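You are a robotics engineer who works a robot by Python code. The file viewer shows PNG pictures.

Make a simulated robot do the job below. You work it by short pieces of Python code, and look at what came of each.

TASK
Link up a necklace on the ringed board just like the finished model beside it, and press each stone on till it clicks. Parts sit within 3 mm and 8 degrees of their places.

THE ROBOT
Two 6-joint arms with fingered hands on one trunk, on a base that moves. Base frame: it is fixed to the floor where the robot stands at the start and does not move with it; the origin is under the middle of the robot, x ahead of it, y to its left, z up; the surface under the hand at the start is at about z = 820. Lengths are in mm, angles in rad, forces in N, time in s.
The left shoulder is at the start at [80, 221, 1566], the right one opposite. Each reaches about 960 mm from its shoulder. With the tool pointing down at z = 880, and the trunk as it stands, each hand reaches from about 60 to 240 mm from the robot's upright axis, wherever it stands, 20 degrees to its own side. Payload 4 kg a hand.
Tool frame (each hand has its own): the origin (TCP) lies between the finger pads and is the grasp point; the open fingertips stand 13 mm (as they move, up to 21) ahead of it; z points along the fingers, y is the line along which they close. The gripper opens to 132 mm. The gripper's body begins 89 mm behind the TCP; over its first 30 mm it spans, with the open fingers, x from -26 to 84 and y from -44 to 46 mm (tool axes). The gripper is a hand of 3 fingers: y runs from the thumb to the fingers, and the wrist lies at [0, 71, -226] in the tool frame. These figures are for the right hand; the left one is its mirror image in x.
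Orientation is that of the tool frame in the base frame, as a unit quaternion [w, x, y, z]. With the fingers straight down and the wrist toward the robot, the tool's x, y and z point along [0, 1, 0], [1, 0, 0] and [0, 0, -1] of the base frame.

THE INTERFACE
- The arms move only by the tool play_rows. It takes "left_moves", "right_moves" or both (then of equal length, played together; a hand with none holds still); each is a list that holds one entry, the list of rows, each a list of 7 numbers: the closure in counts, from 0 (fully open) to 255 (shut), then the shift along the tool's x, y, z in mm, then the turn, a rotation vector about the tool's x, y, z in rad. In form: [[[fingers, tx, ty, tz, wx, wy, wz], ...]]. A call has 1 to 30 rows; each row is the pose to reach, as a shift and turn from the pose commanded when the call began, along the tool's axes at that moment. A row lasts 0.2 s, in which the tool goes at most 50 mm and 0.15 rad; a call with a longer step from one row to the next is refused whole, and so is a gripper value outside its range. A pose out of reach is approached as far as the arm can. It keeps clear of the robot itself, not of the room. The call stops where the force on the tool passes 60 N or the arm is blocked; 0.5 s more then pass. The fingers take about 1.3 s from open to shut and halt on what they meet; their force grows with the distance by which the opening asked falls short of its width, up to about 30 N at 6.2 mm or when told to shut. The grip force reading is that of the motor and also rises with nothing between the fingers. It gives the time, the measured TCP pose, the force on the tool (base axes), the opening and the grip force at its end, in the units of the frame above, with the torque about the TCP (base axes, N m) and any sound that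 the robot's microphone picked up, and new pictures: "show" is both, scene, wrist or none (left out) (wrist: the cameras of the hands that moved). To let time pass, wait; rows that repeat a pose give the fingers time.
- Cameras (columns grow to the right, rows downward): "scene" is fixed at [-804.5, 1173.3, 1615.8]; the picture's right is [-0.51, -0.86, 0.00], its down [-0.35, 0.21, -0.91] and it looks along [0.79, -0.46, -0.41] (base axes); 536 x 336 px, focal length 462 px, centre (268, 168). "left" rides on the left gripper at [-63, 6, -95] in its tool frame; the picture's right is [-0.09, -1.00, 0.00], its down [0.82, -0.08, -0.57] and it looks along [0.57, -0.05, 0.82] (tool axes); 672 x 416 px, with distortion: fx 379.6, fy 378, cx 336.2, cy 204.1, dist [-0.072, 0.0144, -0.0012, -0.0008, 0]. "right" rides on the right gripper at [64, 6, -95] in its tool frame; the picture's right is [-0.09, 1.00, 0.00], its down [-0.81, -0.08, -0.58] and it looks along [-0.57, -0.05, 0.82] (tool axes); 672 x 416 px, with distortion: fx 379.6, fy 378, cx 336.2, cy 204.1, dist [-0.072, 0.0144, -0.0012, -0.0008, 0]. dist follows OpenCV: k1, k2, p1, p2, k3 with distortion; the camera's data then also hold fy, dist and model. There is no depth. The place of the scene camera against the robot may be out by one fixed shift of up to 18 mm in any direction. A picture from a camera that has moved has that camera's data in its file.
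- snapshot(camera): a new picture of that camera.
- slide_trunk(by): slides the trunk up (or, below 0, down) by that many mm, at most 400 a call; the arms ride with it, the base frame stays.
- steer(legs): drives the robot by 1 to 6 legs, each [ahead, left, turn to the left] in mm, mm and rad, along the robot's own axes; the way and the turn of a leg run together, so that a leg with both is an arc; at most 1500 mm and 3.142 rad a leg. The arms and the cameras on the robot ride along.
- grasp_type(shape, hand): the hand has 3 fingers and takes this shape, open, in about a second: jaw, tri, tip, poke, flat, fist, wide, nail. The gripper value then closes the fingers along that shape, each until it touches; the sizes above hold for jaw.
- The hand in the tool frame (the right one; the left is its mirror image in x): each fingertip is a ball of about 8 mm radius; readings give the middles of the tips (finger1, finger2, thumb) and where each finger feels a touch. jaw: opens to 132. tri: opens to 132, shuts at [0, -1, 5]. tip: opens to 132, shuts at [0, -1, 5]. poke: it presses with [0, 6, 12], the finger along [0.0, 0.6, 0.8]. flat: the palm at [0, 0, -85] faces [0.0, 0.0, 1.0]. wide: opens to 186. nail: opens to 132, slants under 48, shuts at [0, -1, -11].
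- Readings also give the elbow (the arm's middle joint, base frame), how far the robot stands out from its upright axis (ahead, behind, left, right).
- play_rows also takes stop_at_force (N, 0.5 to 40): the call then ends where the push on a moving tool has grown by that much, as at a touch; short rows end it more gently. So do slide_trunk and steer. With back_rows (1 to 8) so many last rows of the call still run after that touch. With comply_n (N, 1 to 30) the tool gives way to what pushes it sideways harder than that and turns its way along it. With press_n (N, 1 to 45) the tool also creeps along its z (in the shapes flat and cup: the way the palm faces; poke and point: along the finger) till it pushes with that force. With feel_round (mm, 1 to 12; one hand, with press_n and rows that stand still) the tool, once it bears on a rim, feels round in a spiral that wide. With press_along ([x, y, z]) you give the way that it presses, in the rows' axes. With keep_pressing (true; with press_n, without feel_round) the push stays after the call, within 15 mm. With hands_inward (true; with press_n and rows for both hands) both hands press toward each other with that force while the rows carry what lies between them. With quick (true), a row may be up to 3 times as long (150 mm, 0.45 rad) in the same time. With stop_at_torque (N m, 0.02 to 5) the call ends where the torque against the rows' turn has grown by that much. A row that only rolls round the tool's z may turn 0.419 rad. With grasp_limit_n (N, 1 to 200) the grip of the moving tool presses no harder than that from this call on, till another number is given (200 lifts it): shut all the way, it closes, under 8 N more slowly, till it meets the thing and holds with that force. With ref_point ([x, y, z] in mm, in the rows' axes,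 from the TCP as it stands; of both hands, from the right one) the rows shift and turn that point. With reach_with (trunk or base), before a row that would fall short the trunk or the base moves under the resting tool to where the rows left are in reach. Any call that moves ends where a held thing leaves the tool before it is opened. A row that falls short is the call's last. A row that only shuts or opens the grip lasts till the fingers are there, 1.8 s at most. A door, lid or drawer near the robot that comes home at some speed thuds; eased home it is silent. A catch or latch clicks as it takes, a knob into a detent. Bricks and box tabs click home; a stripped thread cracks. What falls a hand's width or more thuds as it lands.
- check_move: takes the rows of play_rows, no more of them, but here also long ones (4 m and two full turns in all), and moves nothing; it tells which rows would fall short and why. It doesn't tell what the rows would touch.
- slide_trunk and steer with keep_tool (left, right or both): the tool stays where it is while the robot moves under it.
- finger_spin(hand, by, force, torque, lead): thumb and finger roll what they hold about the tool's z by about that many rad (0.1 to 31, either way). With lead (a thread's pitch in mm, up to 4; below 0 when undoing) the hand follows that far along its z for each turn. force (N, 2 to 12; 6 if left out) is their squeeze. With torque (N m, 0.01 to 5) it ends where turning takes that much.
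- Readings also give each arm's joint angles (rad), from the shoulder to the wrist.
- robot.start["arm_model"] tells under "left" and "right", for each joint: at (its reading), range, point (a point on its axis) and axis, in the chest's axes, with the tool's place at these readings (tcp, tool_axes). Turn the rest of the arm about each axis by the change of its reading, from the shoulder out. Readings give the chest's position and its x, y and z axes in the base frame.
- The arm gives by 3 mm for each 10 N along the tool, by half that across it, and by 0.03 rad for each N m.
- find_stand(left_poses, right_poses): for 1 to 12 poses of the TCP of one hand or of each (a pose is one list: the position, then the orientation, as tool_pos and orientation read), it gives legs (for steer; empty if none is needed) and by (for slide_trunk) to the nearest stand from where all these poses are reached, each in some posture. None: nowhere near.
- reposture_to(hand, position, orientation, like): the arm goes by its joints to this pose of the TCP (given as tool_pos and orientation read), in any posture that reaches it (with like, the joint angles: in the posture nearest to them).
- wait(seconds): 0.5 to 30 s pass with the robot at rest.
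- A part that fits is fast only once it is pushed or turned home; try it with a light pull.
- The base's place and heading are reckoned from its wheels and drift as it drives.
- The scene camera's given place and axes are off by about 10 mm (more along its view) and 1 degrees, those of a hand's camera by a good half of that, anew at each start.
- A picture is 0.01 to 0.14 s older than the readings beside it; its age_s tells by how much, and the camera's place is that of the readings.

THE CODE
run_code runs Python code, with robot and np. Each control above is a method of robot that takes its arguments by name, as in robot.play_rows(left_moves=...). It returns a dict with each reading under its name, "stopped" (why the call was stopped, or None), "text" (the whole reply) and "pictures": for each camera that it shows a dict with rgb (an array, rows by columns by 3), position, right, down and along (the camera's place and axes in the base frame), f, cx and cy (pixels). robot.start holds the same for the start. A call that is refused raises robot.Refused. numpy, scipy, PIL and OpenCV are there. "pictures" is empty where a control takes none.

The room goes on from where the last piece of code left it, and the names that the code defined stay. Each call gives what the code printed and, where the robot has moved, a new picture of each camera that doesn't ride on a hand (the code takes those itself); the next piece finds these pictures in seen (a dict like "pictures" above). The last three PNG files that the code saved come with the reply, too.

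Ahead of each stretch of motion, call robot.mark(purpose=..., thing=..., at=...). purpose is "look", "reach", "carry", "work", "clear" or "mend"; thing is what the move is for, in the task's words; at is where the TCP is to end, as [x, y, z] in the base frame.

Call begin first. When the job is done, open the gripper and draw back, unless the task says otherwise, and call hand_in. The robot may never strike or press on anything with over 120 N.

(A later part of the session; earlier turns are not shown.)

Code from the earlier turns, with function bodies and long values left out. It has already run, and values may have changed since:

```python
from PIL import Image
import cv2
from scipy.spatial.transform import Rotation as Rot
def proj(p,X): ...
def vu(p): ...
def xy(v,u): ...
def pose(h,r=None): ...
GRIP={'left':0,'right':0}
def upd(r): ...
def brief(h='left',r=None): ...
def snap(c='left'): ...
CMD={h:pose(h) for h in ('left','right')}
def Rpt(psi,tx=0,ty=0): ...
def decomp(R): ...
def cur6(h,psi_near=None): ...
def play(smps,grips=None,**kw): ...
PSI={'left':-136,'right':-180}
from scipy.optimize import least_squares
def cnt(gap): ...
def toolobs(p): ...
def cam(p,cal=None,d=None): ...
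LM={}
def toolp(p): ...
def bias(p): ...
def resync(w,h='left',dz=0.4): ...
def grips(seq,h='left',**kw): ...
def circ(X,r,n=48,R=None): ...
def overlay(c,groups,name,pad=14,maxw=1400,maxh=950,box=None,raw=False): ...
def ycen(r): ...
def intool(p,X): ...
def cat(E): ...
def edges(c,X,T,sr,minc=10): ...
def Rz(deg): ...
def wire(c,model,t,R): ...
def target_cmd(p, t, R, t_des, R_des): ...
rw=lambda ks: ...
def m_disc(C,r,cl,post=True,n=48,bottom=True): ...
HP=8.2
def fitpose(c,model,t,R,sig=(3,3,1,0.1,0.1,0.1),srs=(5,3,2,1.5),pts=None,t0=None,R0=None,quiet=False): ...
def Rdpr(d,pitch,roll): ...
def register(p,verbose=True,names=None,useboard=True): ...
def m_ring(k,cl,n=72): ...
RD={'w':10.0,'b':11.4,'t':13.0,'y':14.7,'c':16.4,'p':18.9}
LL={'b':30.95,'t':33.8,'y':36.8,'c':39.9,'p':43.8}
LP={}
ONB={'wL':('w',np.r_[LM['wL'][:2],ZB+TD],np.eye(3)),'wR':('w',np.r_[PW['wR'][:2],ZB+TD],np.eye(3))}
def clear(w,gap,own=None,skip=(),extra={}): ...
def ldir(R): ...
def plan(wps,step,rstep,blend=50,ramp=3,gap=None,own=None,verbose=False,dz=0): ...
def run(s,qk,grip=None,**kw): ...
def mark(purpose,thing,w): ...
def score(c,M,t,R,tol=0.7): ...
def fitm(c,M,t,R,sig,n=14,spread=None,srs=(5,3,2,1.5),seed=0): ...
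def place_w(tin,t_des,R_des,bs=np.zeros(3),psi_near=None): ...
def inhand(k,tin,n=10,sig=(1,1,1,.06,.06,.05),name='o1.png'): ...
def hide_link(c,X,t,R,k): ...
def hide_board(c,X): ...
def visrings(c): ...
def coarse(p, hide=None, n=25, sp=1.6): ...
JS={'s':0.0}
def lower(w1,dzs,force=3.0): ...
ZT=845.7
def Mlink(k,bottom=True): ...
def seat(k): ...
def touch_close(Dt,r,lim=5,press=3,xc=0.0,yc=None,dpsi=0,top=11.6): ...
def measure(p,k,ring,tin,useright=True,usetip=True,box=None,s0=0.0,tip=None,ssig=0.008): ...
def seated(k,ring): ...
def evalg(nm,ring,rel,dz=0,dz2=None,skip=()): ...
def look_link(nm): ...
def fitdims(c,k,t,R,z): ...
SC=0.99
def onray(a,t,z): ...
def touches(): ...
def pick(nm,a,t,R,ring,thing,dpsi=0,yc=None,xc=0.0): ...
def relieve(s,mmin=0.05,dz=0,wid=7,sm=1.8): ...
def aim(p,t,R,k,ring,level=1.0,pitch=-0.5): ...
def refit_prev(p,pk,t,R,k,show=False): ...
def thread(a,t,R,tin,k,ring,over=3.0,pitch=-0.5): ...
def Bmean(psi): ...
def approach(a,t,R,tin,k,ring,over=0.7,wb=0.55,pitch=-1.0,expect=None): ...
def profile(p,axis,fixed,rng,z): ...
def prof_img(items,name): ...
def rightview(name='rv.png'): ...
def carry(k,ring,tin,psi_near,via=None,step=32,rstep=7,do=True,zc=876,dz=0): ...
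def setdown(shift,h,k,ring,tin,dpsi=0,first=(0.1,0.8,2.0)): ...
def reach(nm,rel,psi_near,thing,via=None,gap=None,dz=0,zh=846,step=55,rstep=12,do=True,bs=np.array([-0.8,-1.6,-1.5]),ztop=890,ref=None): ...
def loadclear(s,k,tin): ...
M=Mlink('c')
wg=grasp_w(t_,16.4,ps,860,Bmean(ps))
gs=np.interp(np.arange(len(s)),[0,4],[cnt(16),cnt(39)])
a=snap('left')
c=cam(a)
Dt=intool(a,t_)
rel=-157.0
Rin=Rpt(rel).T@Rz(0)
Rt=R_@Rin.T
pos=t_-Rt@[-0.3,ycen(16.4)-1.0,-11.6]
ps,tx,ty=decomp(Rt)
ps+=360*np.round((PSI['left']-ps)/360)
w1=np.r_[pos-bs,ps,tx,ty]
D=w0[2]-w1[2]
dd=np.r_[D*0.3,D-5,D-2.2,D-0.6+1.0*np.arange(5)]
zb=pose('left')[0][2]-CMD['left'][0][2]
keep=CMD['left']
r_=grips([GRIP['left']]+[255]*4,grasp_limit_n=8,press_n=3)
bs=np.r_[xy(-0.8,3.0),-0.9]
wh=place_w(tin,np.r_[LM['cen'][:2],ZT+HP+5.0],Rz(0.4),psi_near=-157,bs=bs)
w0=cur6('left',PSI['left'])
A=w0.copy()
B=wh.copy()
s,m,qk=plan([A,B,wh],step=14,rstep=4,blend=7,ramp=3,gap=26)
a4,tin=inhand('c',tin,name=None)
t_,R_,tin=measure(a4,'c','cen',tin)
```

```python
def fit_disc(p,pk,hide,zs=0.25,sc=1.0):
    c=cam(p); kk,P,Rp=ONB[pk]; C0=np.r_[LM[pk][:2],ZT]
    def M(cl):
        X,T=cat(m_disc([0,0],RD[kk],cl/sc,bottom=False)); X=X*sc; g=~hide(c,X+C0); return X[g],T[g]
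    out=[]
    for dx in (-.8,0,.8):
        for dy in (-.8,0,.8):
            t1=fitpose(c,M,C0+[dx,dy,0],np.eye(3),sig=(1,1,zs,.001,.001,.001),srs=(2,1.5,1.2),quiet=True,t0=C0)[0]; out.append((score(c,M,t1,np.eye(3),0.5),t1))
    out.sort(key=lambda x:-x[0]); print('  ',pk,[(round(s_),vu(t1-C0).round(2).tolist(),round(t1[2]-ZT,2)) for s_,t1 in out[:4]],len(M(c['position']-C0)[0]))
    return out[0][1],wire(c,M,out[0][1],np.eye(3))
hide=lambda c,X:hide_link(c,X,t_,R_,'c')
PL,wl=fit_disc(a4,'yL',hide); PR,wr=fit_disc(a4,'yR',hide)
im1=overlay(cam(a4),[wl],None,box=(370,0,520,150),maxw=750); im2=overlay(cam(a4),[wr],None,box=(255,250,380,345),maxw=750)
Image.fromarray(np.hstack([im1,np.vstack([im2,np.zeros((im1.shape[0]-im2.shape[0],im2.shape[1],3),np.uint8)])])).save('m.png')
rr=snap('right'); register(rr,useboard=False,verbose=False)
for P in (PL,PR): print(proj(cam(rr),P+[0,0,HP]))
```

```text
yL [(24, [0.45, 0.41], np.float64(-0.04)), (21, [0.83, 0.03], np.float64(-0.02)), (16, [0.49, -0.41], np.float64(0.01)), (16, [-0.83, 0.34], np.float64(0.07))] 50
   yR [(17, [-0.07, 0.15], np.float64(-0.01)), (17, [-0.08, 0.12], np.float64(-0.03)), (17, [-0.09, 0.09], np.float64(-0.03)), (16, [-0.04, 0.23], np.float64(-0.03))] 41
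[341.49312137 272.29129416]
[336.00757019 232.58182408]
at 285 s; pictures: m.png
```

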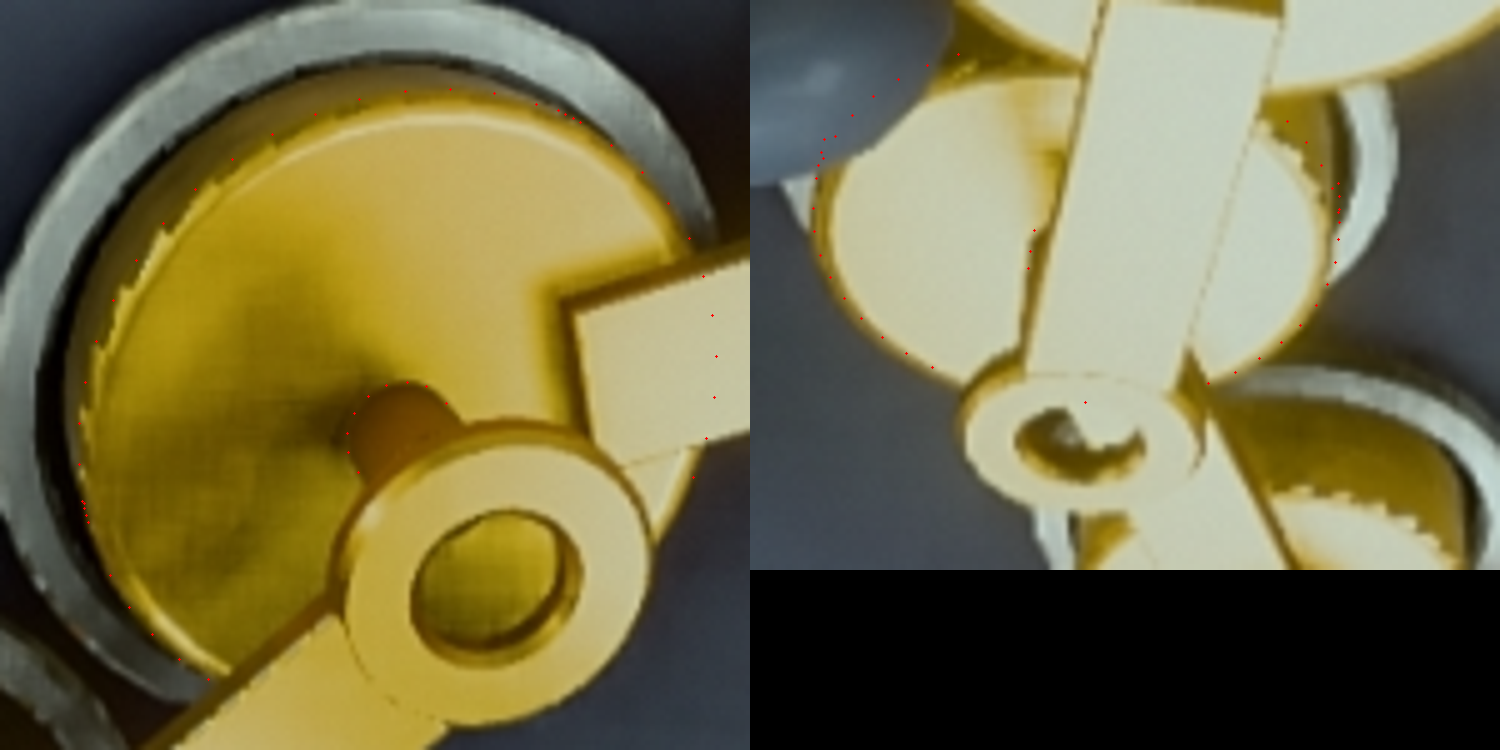

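```python
ONB['yL']=('y',np.r_[LM['yL'][:2]+xy(0.3,0.35),ZT],ONB['yL'][2]); ONB['yR']=('y',np.r_[LM['yR'][:2]+xy(-0.1,-0.15),ZT],ONB['yR'][2])
w1,h=aim(a4,t_,R_,'c','cen',pitch=-0.3); w1[:2]-=xy(-0.6,0.0); print(vu(w1-cur6('left',PSI['left'])),w1.round(1),h)
D=h-HP-0.8+0.5; lower(w1,np.array([0.1*D,0.55*D,D])); a5=snap('left'); t_,R_,tin=measure(a5,'c','cen',tin,s0=0.004)
def eyezoom(p,t,R,name='m.png'):
    c=cam(p); ims=[]
    for an,pk in ((74.5,'yL'),(-74.5,'yR')):
        Ra=R@Rot.from_euler('z',an,degrees=True).as_matrix(); E=t+Ra@[LL['c']*SC*(1+JS['s']),0,0]; uv=proj(c,E).astype(int); hw=38 if pk=='yL' else 26
        ims.append(cv2.resize(overlay(c,[circ(E,3.1,24),circ(ONB[pk][1]+[0,0,HP],1.3,12)],None,box=(uv[0]-hw,uv[1]-hw,uv[0]+hw,uv[1]+hw),maxw=700),(680,680)))
    Image.fromarray(np.hstack(ims)).save(name)
eyezoom(a5,t_,R_)
```

```text
[-0.98081248  0.31344802] [ 660.3  -37.1  847.8 -157.1   -1.3    0.9] 11.355932002764234
left t=285.5 pos [657.5 -33.5 841.6] vu [ 477.5 -453.2] psi -157.5 zax [ 0.002 -0.017 -1.   ] F [-0.1, 0.5, -0.1] gap 26.4 gf 7.7 stopped None
   >> left_touch: [[-7.0, 15.9, -6.8], [7.7, 15.7, -6.7], [0.0, -15.4, -11.0]]
   coarse score 202 of 268 d [-1.45  1.72 -0.46] ['pend', 'cen', 'yL', 'tL', 'yR', 'tR', 'bR', 'wR', 'clasp']
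   tip blob [349.51 260.72] strength 71 predicted [350.29 261.19]
   joint: inliers [(118, 143), (230, 286), (13, 16), (123, 149)] tip res [0.52 0.28] d [ 0.26  0.23 -0.27] din [-0.01  0.05 -0.07] [ 0.3  0.2 -0.1] scale 0.0043
   pose vu [ 476.81 -452.77] z 854.15 dir 0.33 pitch(up+) 0.1 roll(left up+) -0.1
   disc bottom - ring [-0.19  1.91] over seat 8.45 bias [0.1  4.69] -2.71
   eye - post yL [-0.5   1.35] eye underside over tip 0.21
   eye - post yR [-0.15  2.19] eye underside over tip 0.35
o1.png box (241, 21, 542, 350) scale 2
o2.png box (296, 223, 380, 287) scale 6
at 285 s; pictures: scene, o1.png, o2.png, m.png
```

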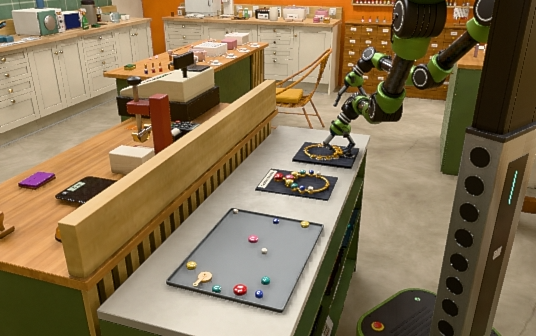

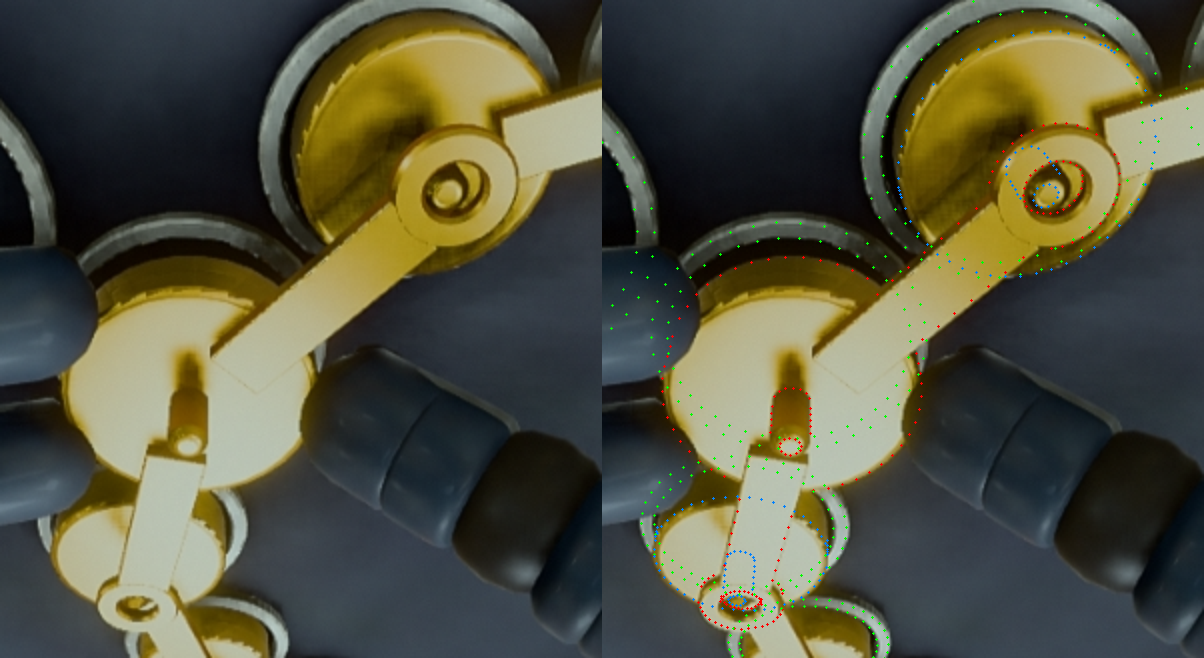

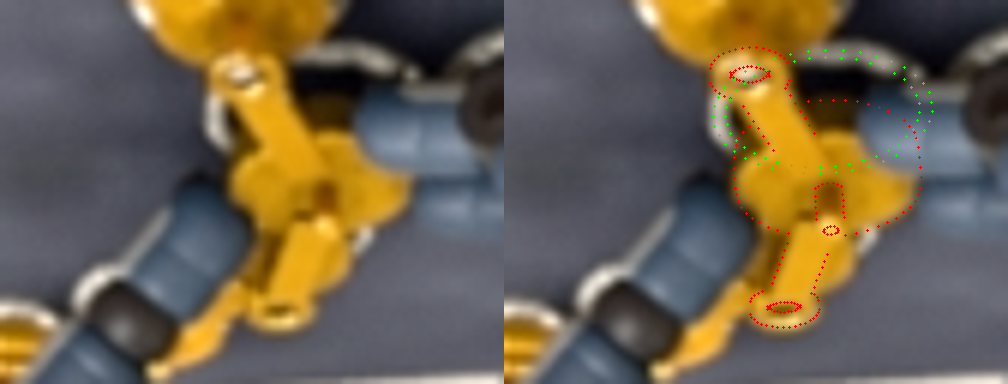

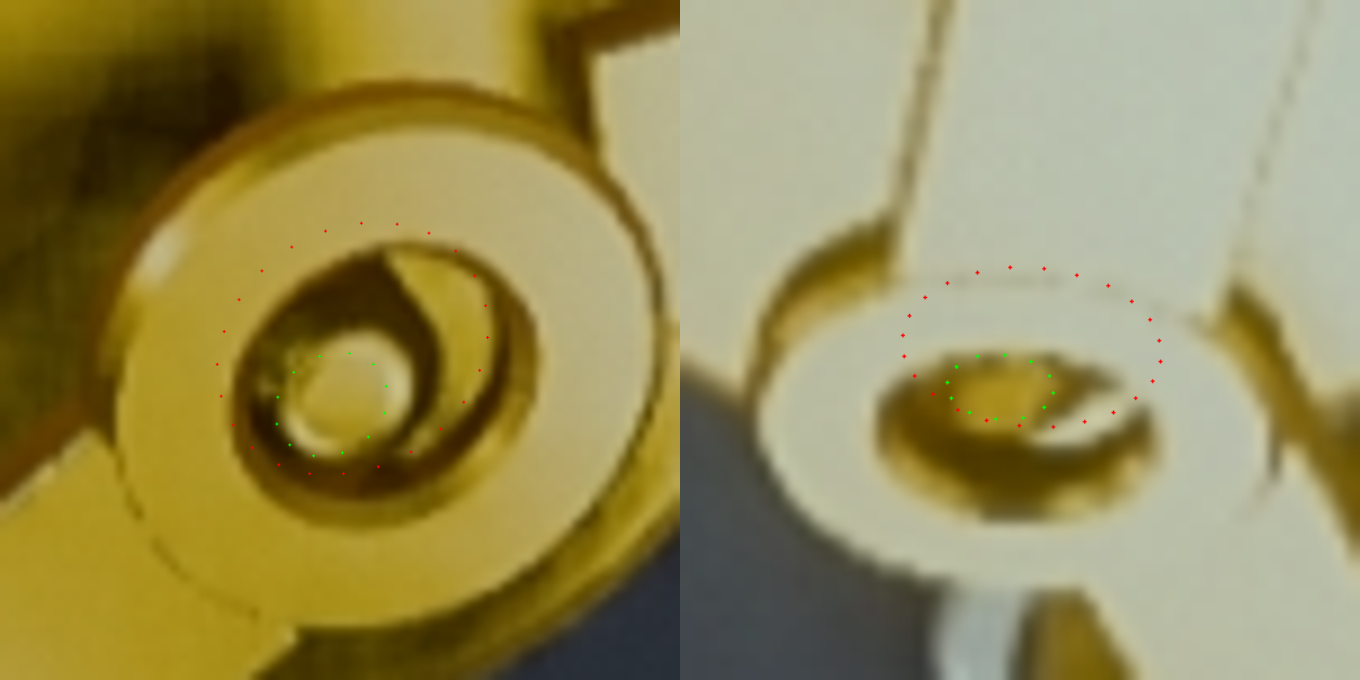

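```python
w1=cur6('left',PSI['left']); w1[:2]+=xy(0.3,-1.3); w1[3]+=0.1
lower(w1,np.array([0.0,0.3])); a5=snap('left'); t_,R_,tin=measure(a5,'c','cen',tin,s0=0.004); eyezoom(a5,t_,R_)
```

```text
left t=286.1 pos [659.  -34.3 840.4] vu [ 478.1 -454.8] psi -157.5 zax [ 0.002 -0.017 -1.   ] F [0.0, -0.4, 0.4] gap 26.4 gf 8.1 stopped None
   >> left_touch: [[-7.5, 16.4, -6.4], [7.8, 16.3, -5.3], [0.2, -14.7, -10.8]]
   coarse score 232 of 313 d [-1.44  1.41 -1.23] ['pend', 'cen', 'yL', 'tL', 'yR', 'tR', 'bR', 'wR', 'clasp']
   tip blob [349.07 258.61] strength 57 predicted [349.46 258.89]
   joint: inliers [(120, 138), (240, 299), (17, 17), (80, 115)] tip res [0.44 0.18] d [ 0.01  0.02 -0.02] din [-0.21  0.06  0.01] [-0.2  0.3  0.1] scale 0.0060
   pose vu [ 477.26 -454.23] z 852.28 dir 0.20 pitch(up+) 0.2 roll(left up+) -0.5
   disc bottom - ring [0.26 0.39] over seat 6.58 bias [0.37 4.43] -4.15
   eye - post yL [ 0.06 -0.08] eye underside over tip -1.94
   eye - post yR [0.23 0.65] eye underside over tip -1.24
o1.png box (241, 14, 548, 350) scale 2
o2.png box (295, 220, 379, 284) scale 6
at 286 s; pictures: scene, o1.png, o2.png, m.png
```

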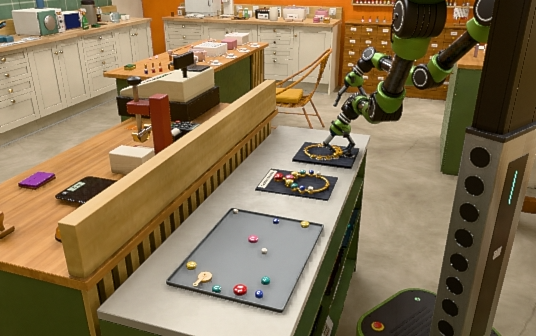

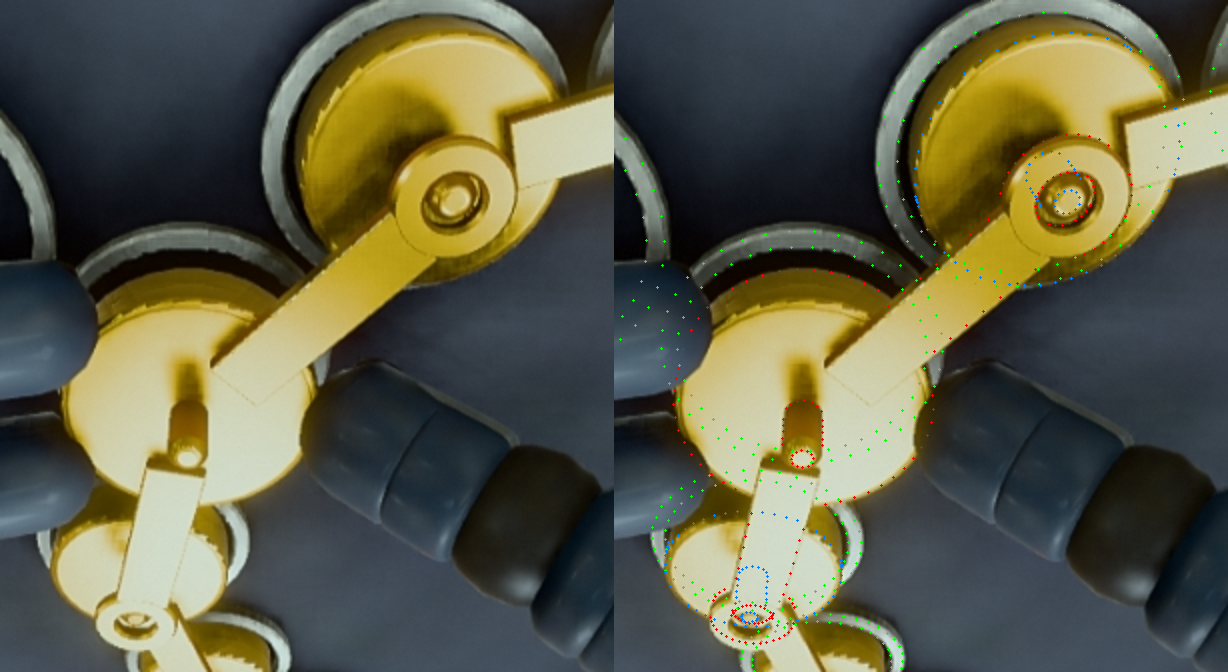

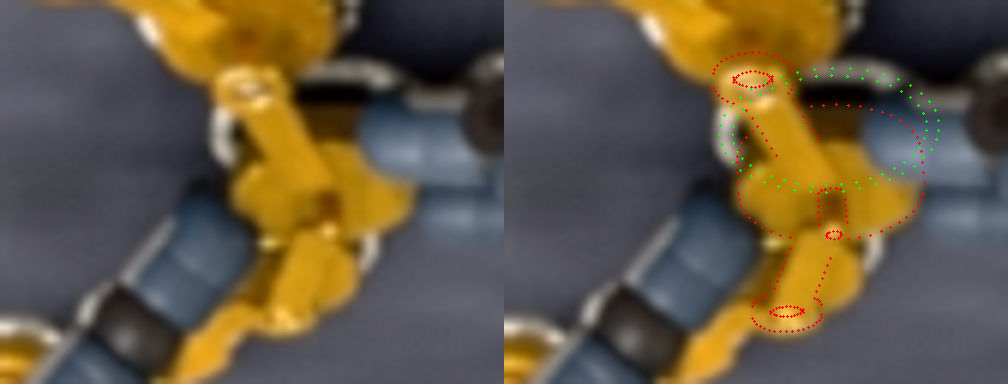

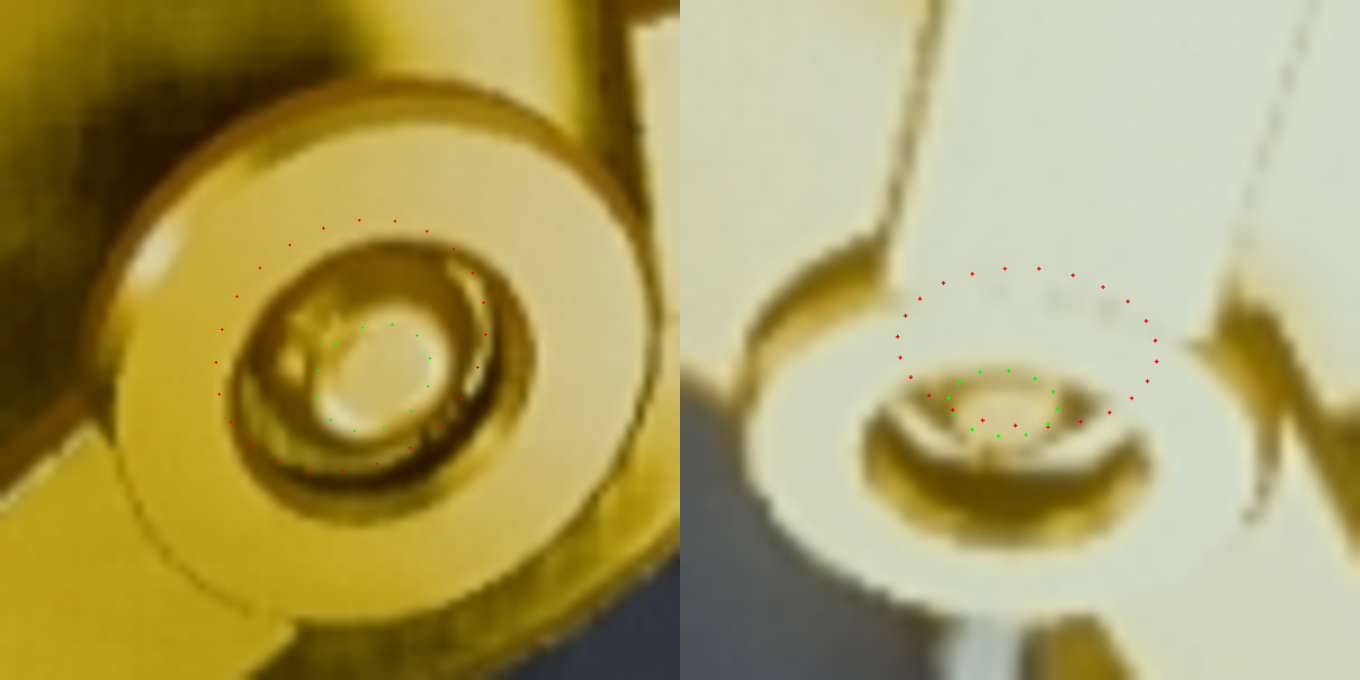

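```python
c=cam(a5)
for roll in (-0.5,-2,-3.5):
    t1,R1=fitm(c,M,t_+[0,0,-roll*0.2],Rdpr(0.2,0.2,roll),sig=(.5,.5,.5,.015,.015,.01),n=5,srs=(2,1.5,1.2)); tp,tR=toolp(a5)
t2,R2,tin2=measure(a5,'c','cen',(intool(a5,t1),tR.T@R1),s0=0.004); eyezoom(a5,t2,R2)
```

```text
score 122 of 208   pose vu [ 477.16 -453.93] z 852.72 dir -0.16 pitch(up+) 0.5 roll(left up+) -1.7
   score 125 of 208   pose vu [ 477.21 -453.92] z 852.63 dir -0.28 pitch(up+) 0.7 roll(left up+) -2.0
   score 104 of 208   pose vu [ 477.09 -453.89] z 852.55 dir -0.03 pitch(up+) 0.7 roll(left up+) -2.3
   coarse score 231 of 312 d [-1.44  1.41 -1.23] ['pend', 'cen', 'yL', 'tL', 'yR', 'tR', 'bR', 'wR', 'clasp']
   tip blob [349.07 258.62] strength 62 predicted [349.67 258.99]
   joint: inliers [(131, 169), (241, 299), (17, 17), (79, 129)] tip res [0.39 0.21] d [ 0.    0.02 -0.02] din [ 0.14 -0.15  0.08] [ 0.1 -0.1  0.3] scale 0.0044
   pose vu [ 477.39 -454.2 ] z 852.14 dir -0.37 pitch(up+) 0.8 roll(left up+) -2.2
   disc bottom - ring [0.49 0.17] over seat 6.45 bias [0.36 4.43] -4.16
   eye - post yL [ 0.58 -0.23] eye underside over tip -3.11
   eye - post yR [-0.06  0.66] eye underside over tip -0.13
o1.png box (241, 14, 548, 353) scale 2
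o2.png box (295, 220, 379, 284) scale 6
at 286 s; pictures: o1.png, o2.png, m.png
```

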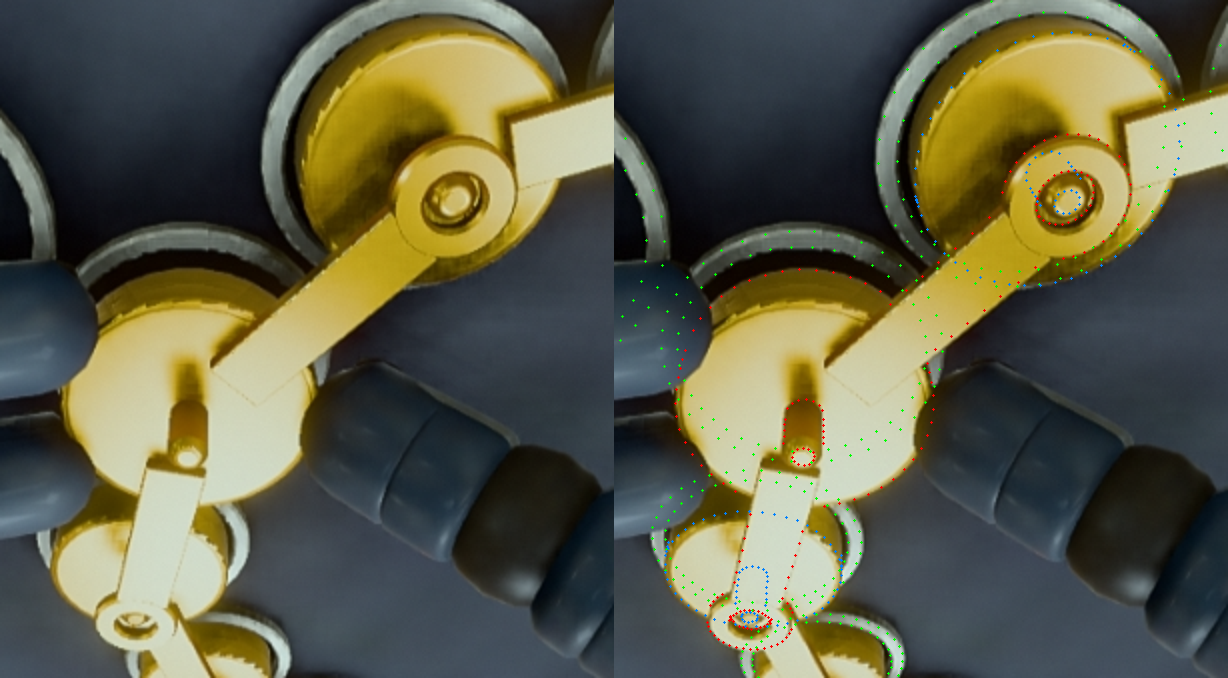

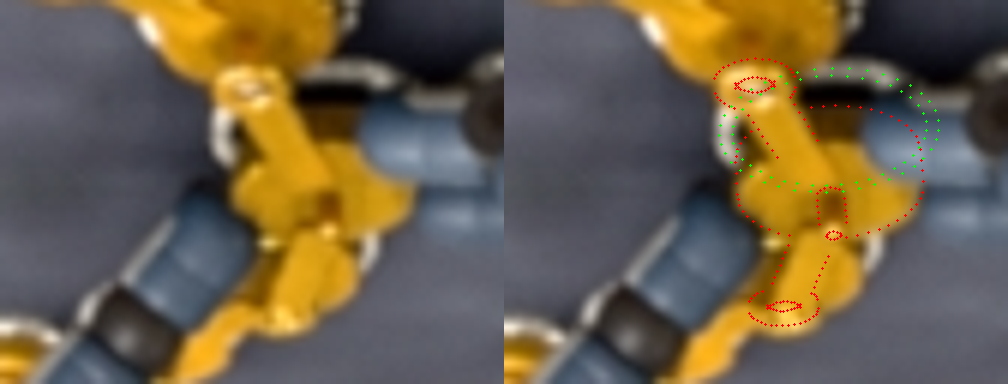

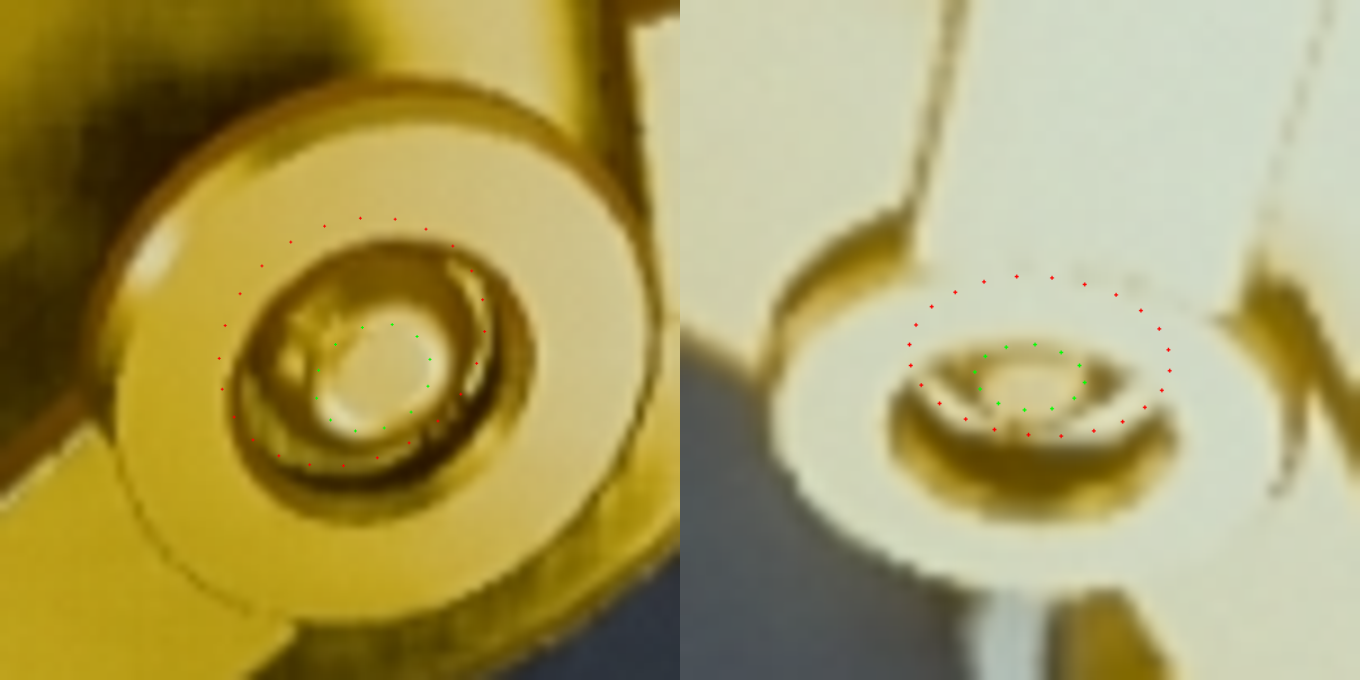

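```python
t_,R_,tin=t2,R2,tin2
Rd=Rdpr(0.3,0.3,0.0); td=t_+np.r_[xy(-0.3,-0.75),0]; w1=target_cmd(a5,t_,R_,td,Rd); w0=cur6('left',PSI['left']); print(vu(w1-w0),w1.round(1))
s=np.array([w1]*4); s[0,4:]=w0[4:]; s[1,4:]=0.5*(w0[4:]+w1[4:]); s[:,2]-=[-0.2,0,0.7,1.5]
play({'left':s},stop_at_force=4.0); PSI['left']=w1[3]; brief()
a5,tin=inhand('c',tin,name=None,sig=(.7,.7,.7,.04,.04,.02),n=14); t_,R_,tin=measure(a5,'c','cen',tin,s0=0.004); eyezoom(a5,t_,R_)
```

```text
[-0.39293527 -0.29105673] [ 6.612e+02 -3.840e+01  8.447e+02 -1.563e+02 -8.000e-01 -1.400e+00]
left t=287.2 pos [660.9 -36.1 841.2] vu [ 478.4 -457.4] psi -156.6 zax [-0.028  0.002 -1.   ] F [0.6, -0.5, 0.0] gap 26.2 gf 8.2 stopped None
   >> left_touch: [[-6.8, 16.4, -5.7], [7.3, 15.2, -7.2], [-0.1, -15.4, -10.5]]
   score 120 of 207   pose vu [ 476.51 -456.79] z 852.89 dir 0.92 pitch(up+) 0.4 roll(left up+) 1.2
   in tool [ -0.59   0.44 -11.68] turn vs before [ 0.8 -1.  -0.3]
   coarse score 218 of 315 d [-1.34  1.56 -0.73] ['pend', 'cen', 'yL', 'tL', 'yR', 'tR', 'bR', 'wR', 'clasp']
   tip blob [349.45 257.53] strength 56 predicted [350.13 257.99]
   joint: inliers [(127, 164), (235, 305), (16, 16), (96, 131)] tip res [0.29 0.11] d [ 0.12  0.17 -0.07] din [ 0.06 -0.06  0.09] [-0.3  0.1  0.1] scale 0.0066
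   pose vu [ 476.91 -455.9 ] z 851.96 dir 0.71 pitch(up+) 0.1 roll(left up+) 1.0
   disc bottom - ring [-0.09 -1.05] over seat 6.26 bias [-0.11  3.71] -2.31
   eye - post yL [-0.62 -1.63] eye underside over tip -1.23
   eye - post yR [ 0.23 -0.95] eye underside over tip -2.60
o1.png box (242, 11, 552, 350) scale 2
o2.png box (295, 219, 379, 283) scale 6
at 287 s; pictures: scene, o1.png, o2.png, m.png
```

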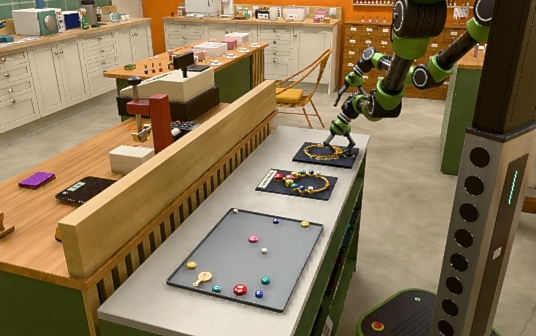

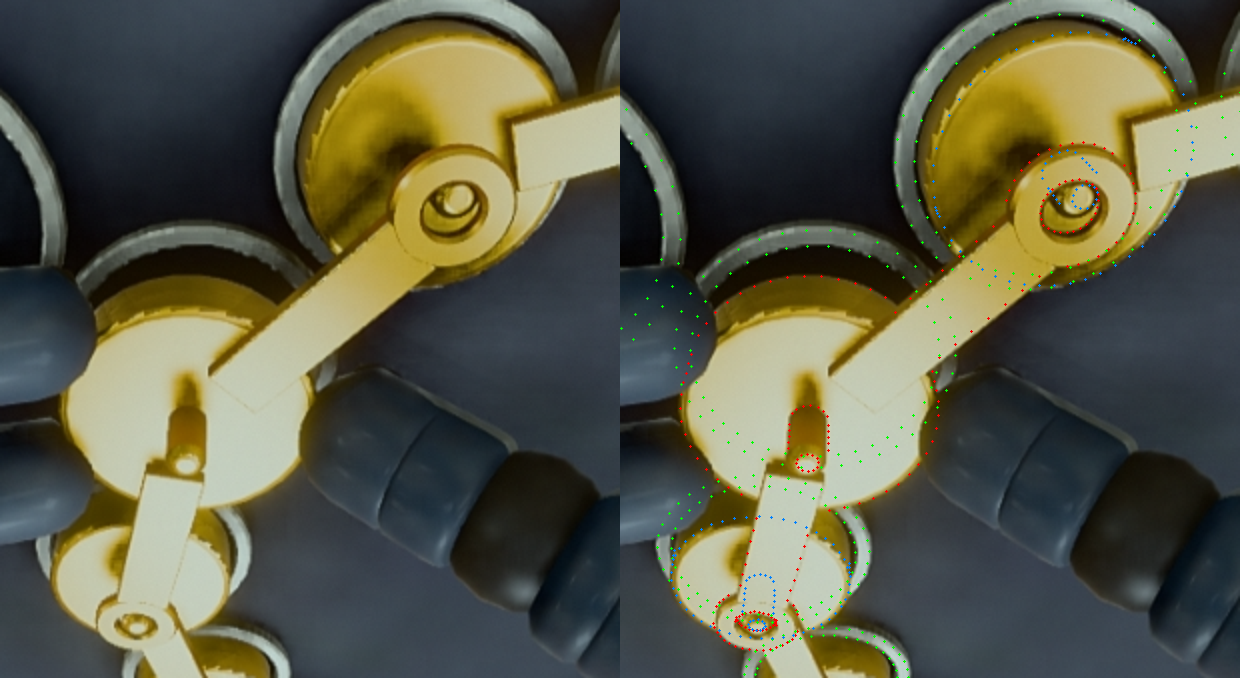

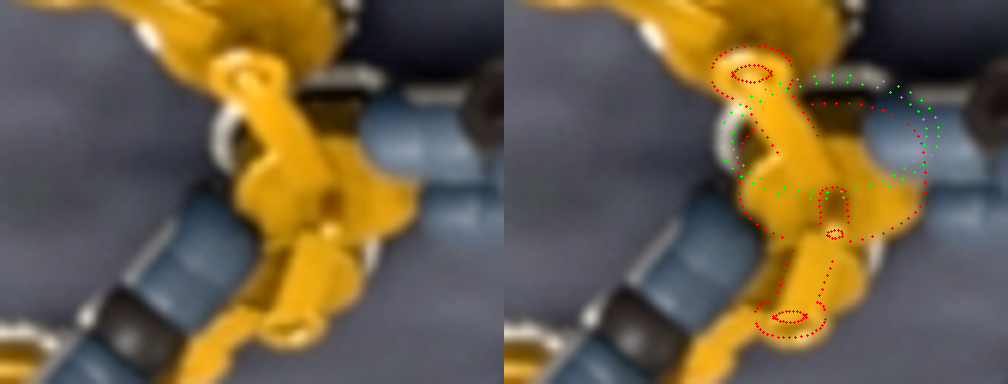

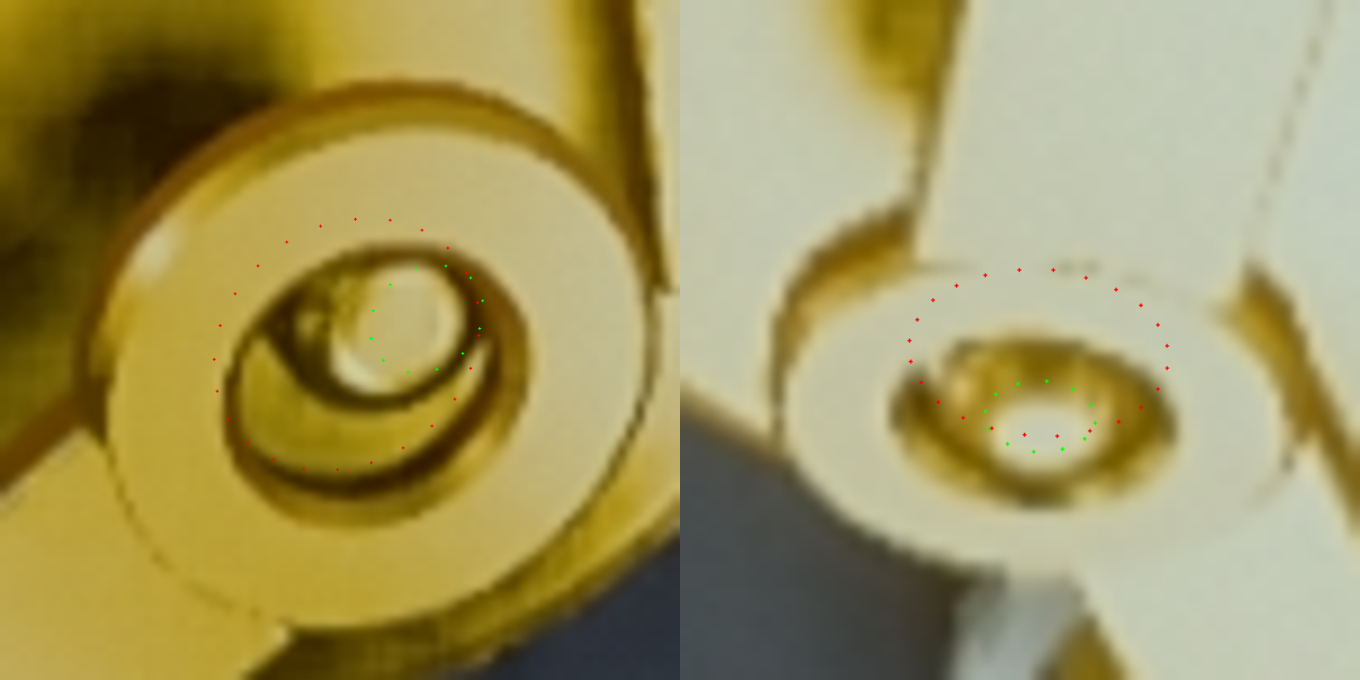

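```python
w0=cur6('left',PSI['left']); w1=w0.copy(); w1[:2]+=xy(0.3,0.9); w1[3]-=0.35
s=np.array([w0+(w1-w0)*f for f in (0.5,0.85,1,1)]); s[:,2]-=[0.2,0.8,1.5,2.2]
play({'left':s},stop_at_force=4.0); PSI['left']=w1[3]; brief()
a5,tin=inhand('c',tin,name=None,sig=(.7,.7,.7,.04,.04,.02),n=14); t_,R_,tin=measure(a5,'c','cen',tin,s0=0.004); eyezoom(a5,t_,R_)
```

```text
left t=288.4 pos [658.5 -34.5 838.7] vu [ 477.6 -454.6] psi -157.0 zax [-0.03   0.005 -1.   ] F [-0.3, -0.3, 0.7] gap 25.8 gf 7.7 stopped None
   >> left_touch: [[-7.7, 14.4, -6.0], [7.4, 15.6, -5.7], [0.0, -15.9, -11.2]]
   score 110 of 210   pose vu [ 476.93 -454.55] z 850.31 dir 0.60 pitch(up+) -0.5 roll(left up+) 1.3
   in tool [ -0.68  -0.06 -11.66] turn vs before [-0.6 -0.4 -0.2]
   coarse score 138 of 208 d [-0.37  0.25 -0.34] ['pend', 'cen', 'yL', 'tL', 'yR', 'tR', 'bR', 'wR', 'clasp']
   tip blob [347.65 257.27] strength 27 predicted [349.44 256.29]
   not used
   joint: inliers [(109, 147), (148, 193), (0, 0), (130, 145)] tip res [] d [ 0.04  0.02 -0.  ] din [-0.01 -0.01 -0.08] [ 0.3  0.1 -0.1] scale -0.0019
   pose vu [ 476.89 -455.32] z 850.81 dir 0.80 pitch(up+) -0.3 roll(left up+) 1.4
   disc bottom - ring [-0.18 -0.42] over seat 5.11 bias [-0.56  2.67] -2.06
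   eye - post yL [-0.78 -1.36] eye underside over tip -2.24
   eye - post yR [ 0.17 -0.02] eye underside over tip -4.06
o1.png box (242, 12, 557, 350) scale 2
o2.png box (295, 219, 379, 283) scale 6
at 288 s; pictures: scene, o1.png, o2.png, m.png
```

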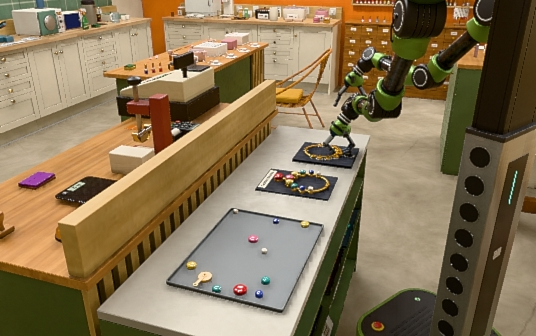

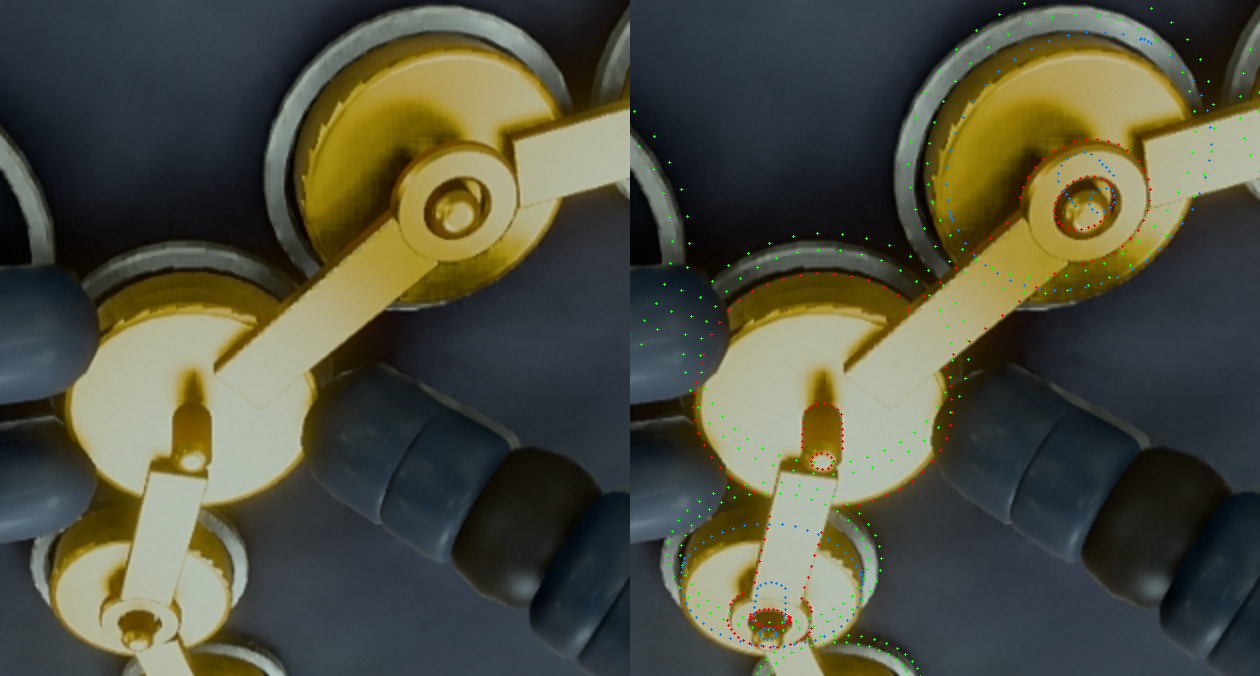

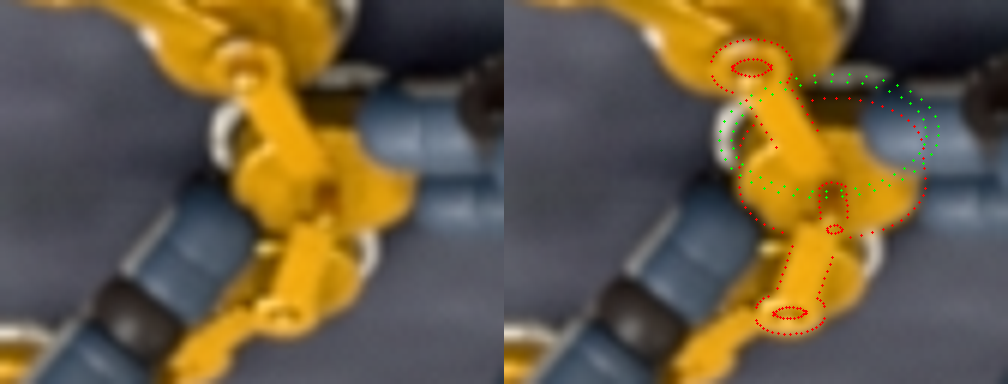

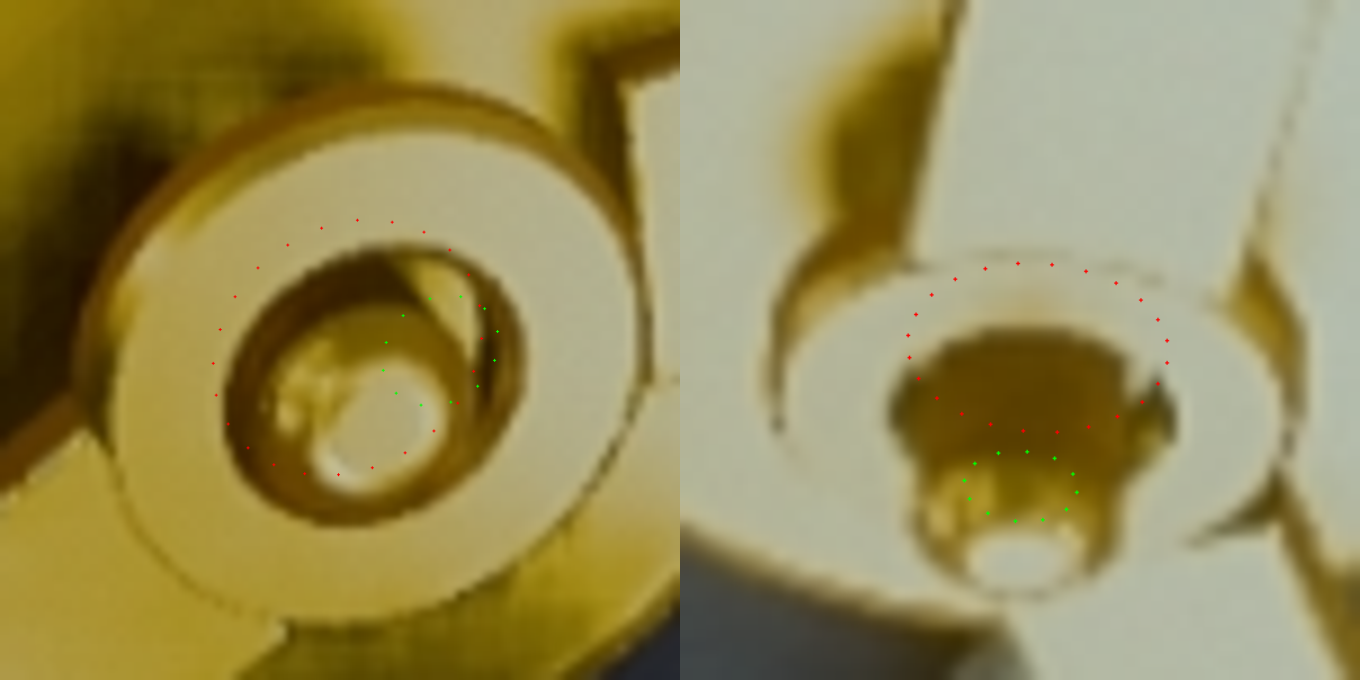

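```python
def coarse(p,hide=None,n=25,sp=1.6,start=None):
    t0,R0=toolobs(p); base=t0+np.r_[xy(0.2,1.6),-0.4] if start is None else start; p['tool']=(base,R0); p['d']=np.zeros(6); c=cam(p); ks=visrings(c); XW,TW=cat([m_ring(k,c['position']) for k in ks])
    rg=np.random.default_rng(1); best=None; sig=np.array([1.4]*3+[.002]*3); n=max(n,20); hb=hide_board(c,XW)
    for i in range(n):
        d=np.r_[rg.normal(size=3)*sp*[1,1,.6]*(i>0),0,0,0]
        if i>=n-5: d=best[1]+np.r_[d[:3]*0.4,0,0,0]
        for sr in (4,2.5,1.5):
            p['d']=d; c=cam(p); q,nv,g=edges(c,XW,TW,sr,14); g&=~hb
            if hide: g&=~hide(c,XW,p)
            fs=max(.7,sr/3)
            def f(d):
                e=((proj(cam(p,None,d),XW[g])-q[g])*nv[g]).sum(1); return np.r_[d/sig,np.sign(e)*fs*np.sqrt(np.log1p((e/fs)**2))/1.2]
            s=least_squares(f,d,x_scale=sig,max_nfev=8); d=s.x
        e=((proj(cam(p,None,d),XW[g])-q[g])*nv[g]).sum(1); sc=np.exp(-0.5*(e/.7)**2).sum()-0.5*((d/sig)**2).sum()
        if best is None or sc>best[0]: best=(sc,d,g.sum())
    p['tool']=(base+best[1][:3],Rot.from_rotvec(best[1][3:]).as_matrix()@R0); p['d']=np.zeros(6); print('   coarse score %.0f of %d'%(best[0],best[2]),'true-read',vu(p['tool'][0]-t0).round(2),(p['tool'][0]-t0)[2].round(2)); return ks
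t_,R_,tin=measure(a5,'c','cen',tin,s0=0.004)
```

```text
coarse score 227 of 309 true-read [0.31 1.  ] -1.03
   tip blob [347.63 257.25] strength 28 predicted [349.2  256.27]
   not used
   joint: inliers [(119, 147), (234, 292), (14, 14), (134, 150)] tip res [] d [-0.   -0.   -0.02] din [-0.03  0.04 -0.09] [ 0.2 -0.2 -0.1] scale -0.0025
   pose vu [ 477.12 -453.4 ] z 849.61 dir 0.58 pitch(up+) -0.1 roll(left up+) 1.6
   disc bottom - ring [0.08 1.54] over seat 3.92 bias [-0.25  4.53] -3.38
   eye - post yL [-0.42  0.5 ] eye underside over tip -3.25
   eye - post yR [0.25 1.89] eye underside over tip -5.36
o1.png box (239, 20, 552, 355) scale 2
o2.png box (295, 219, 379, 283) scale 6
at 288 s; pictures: o1.png, o2.png
```

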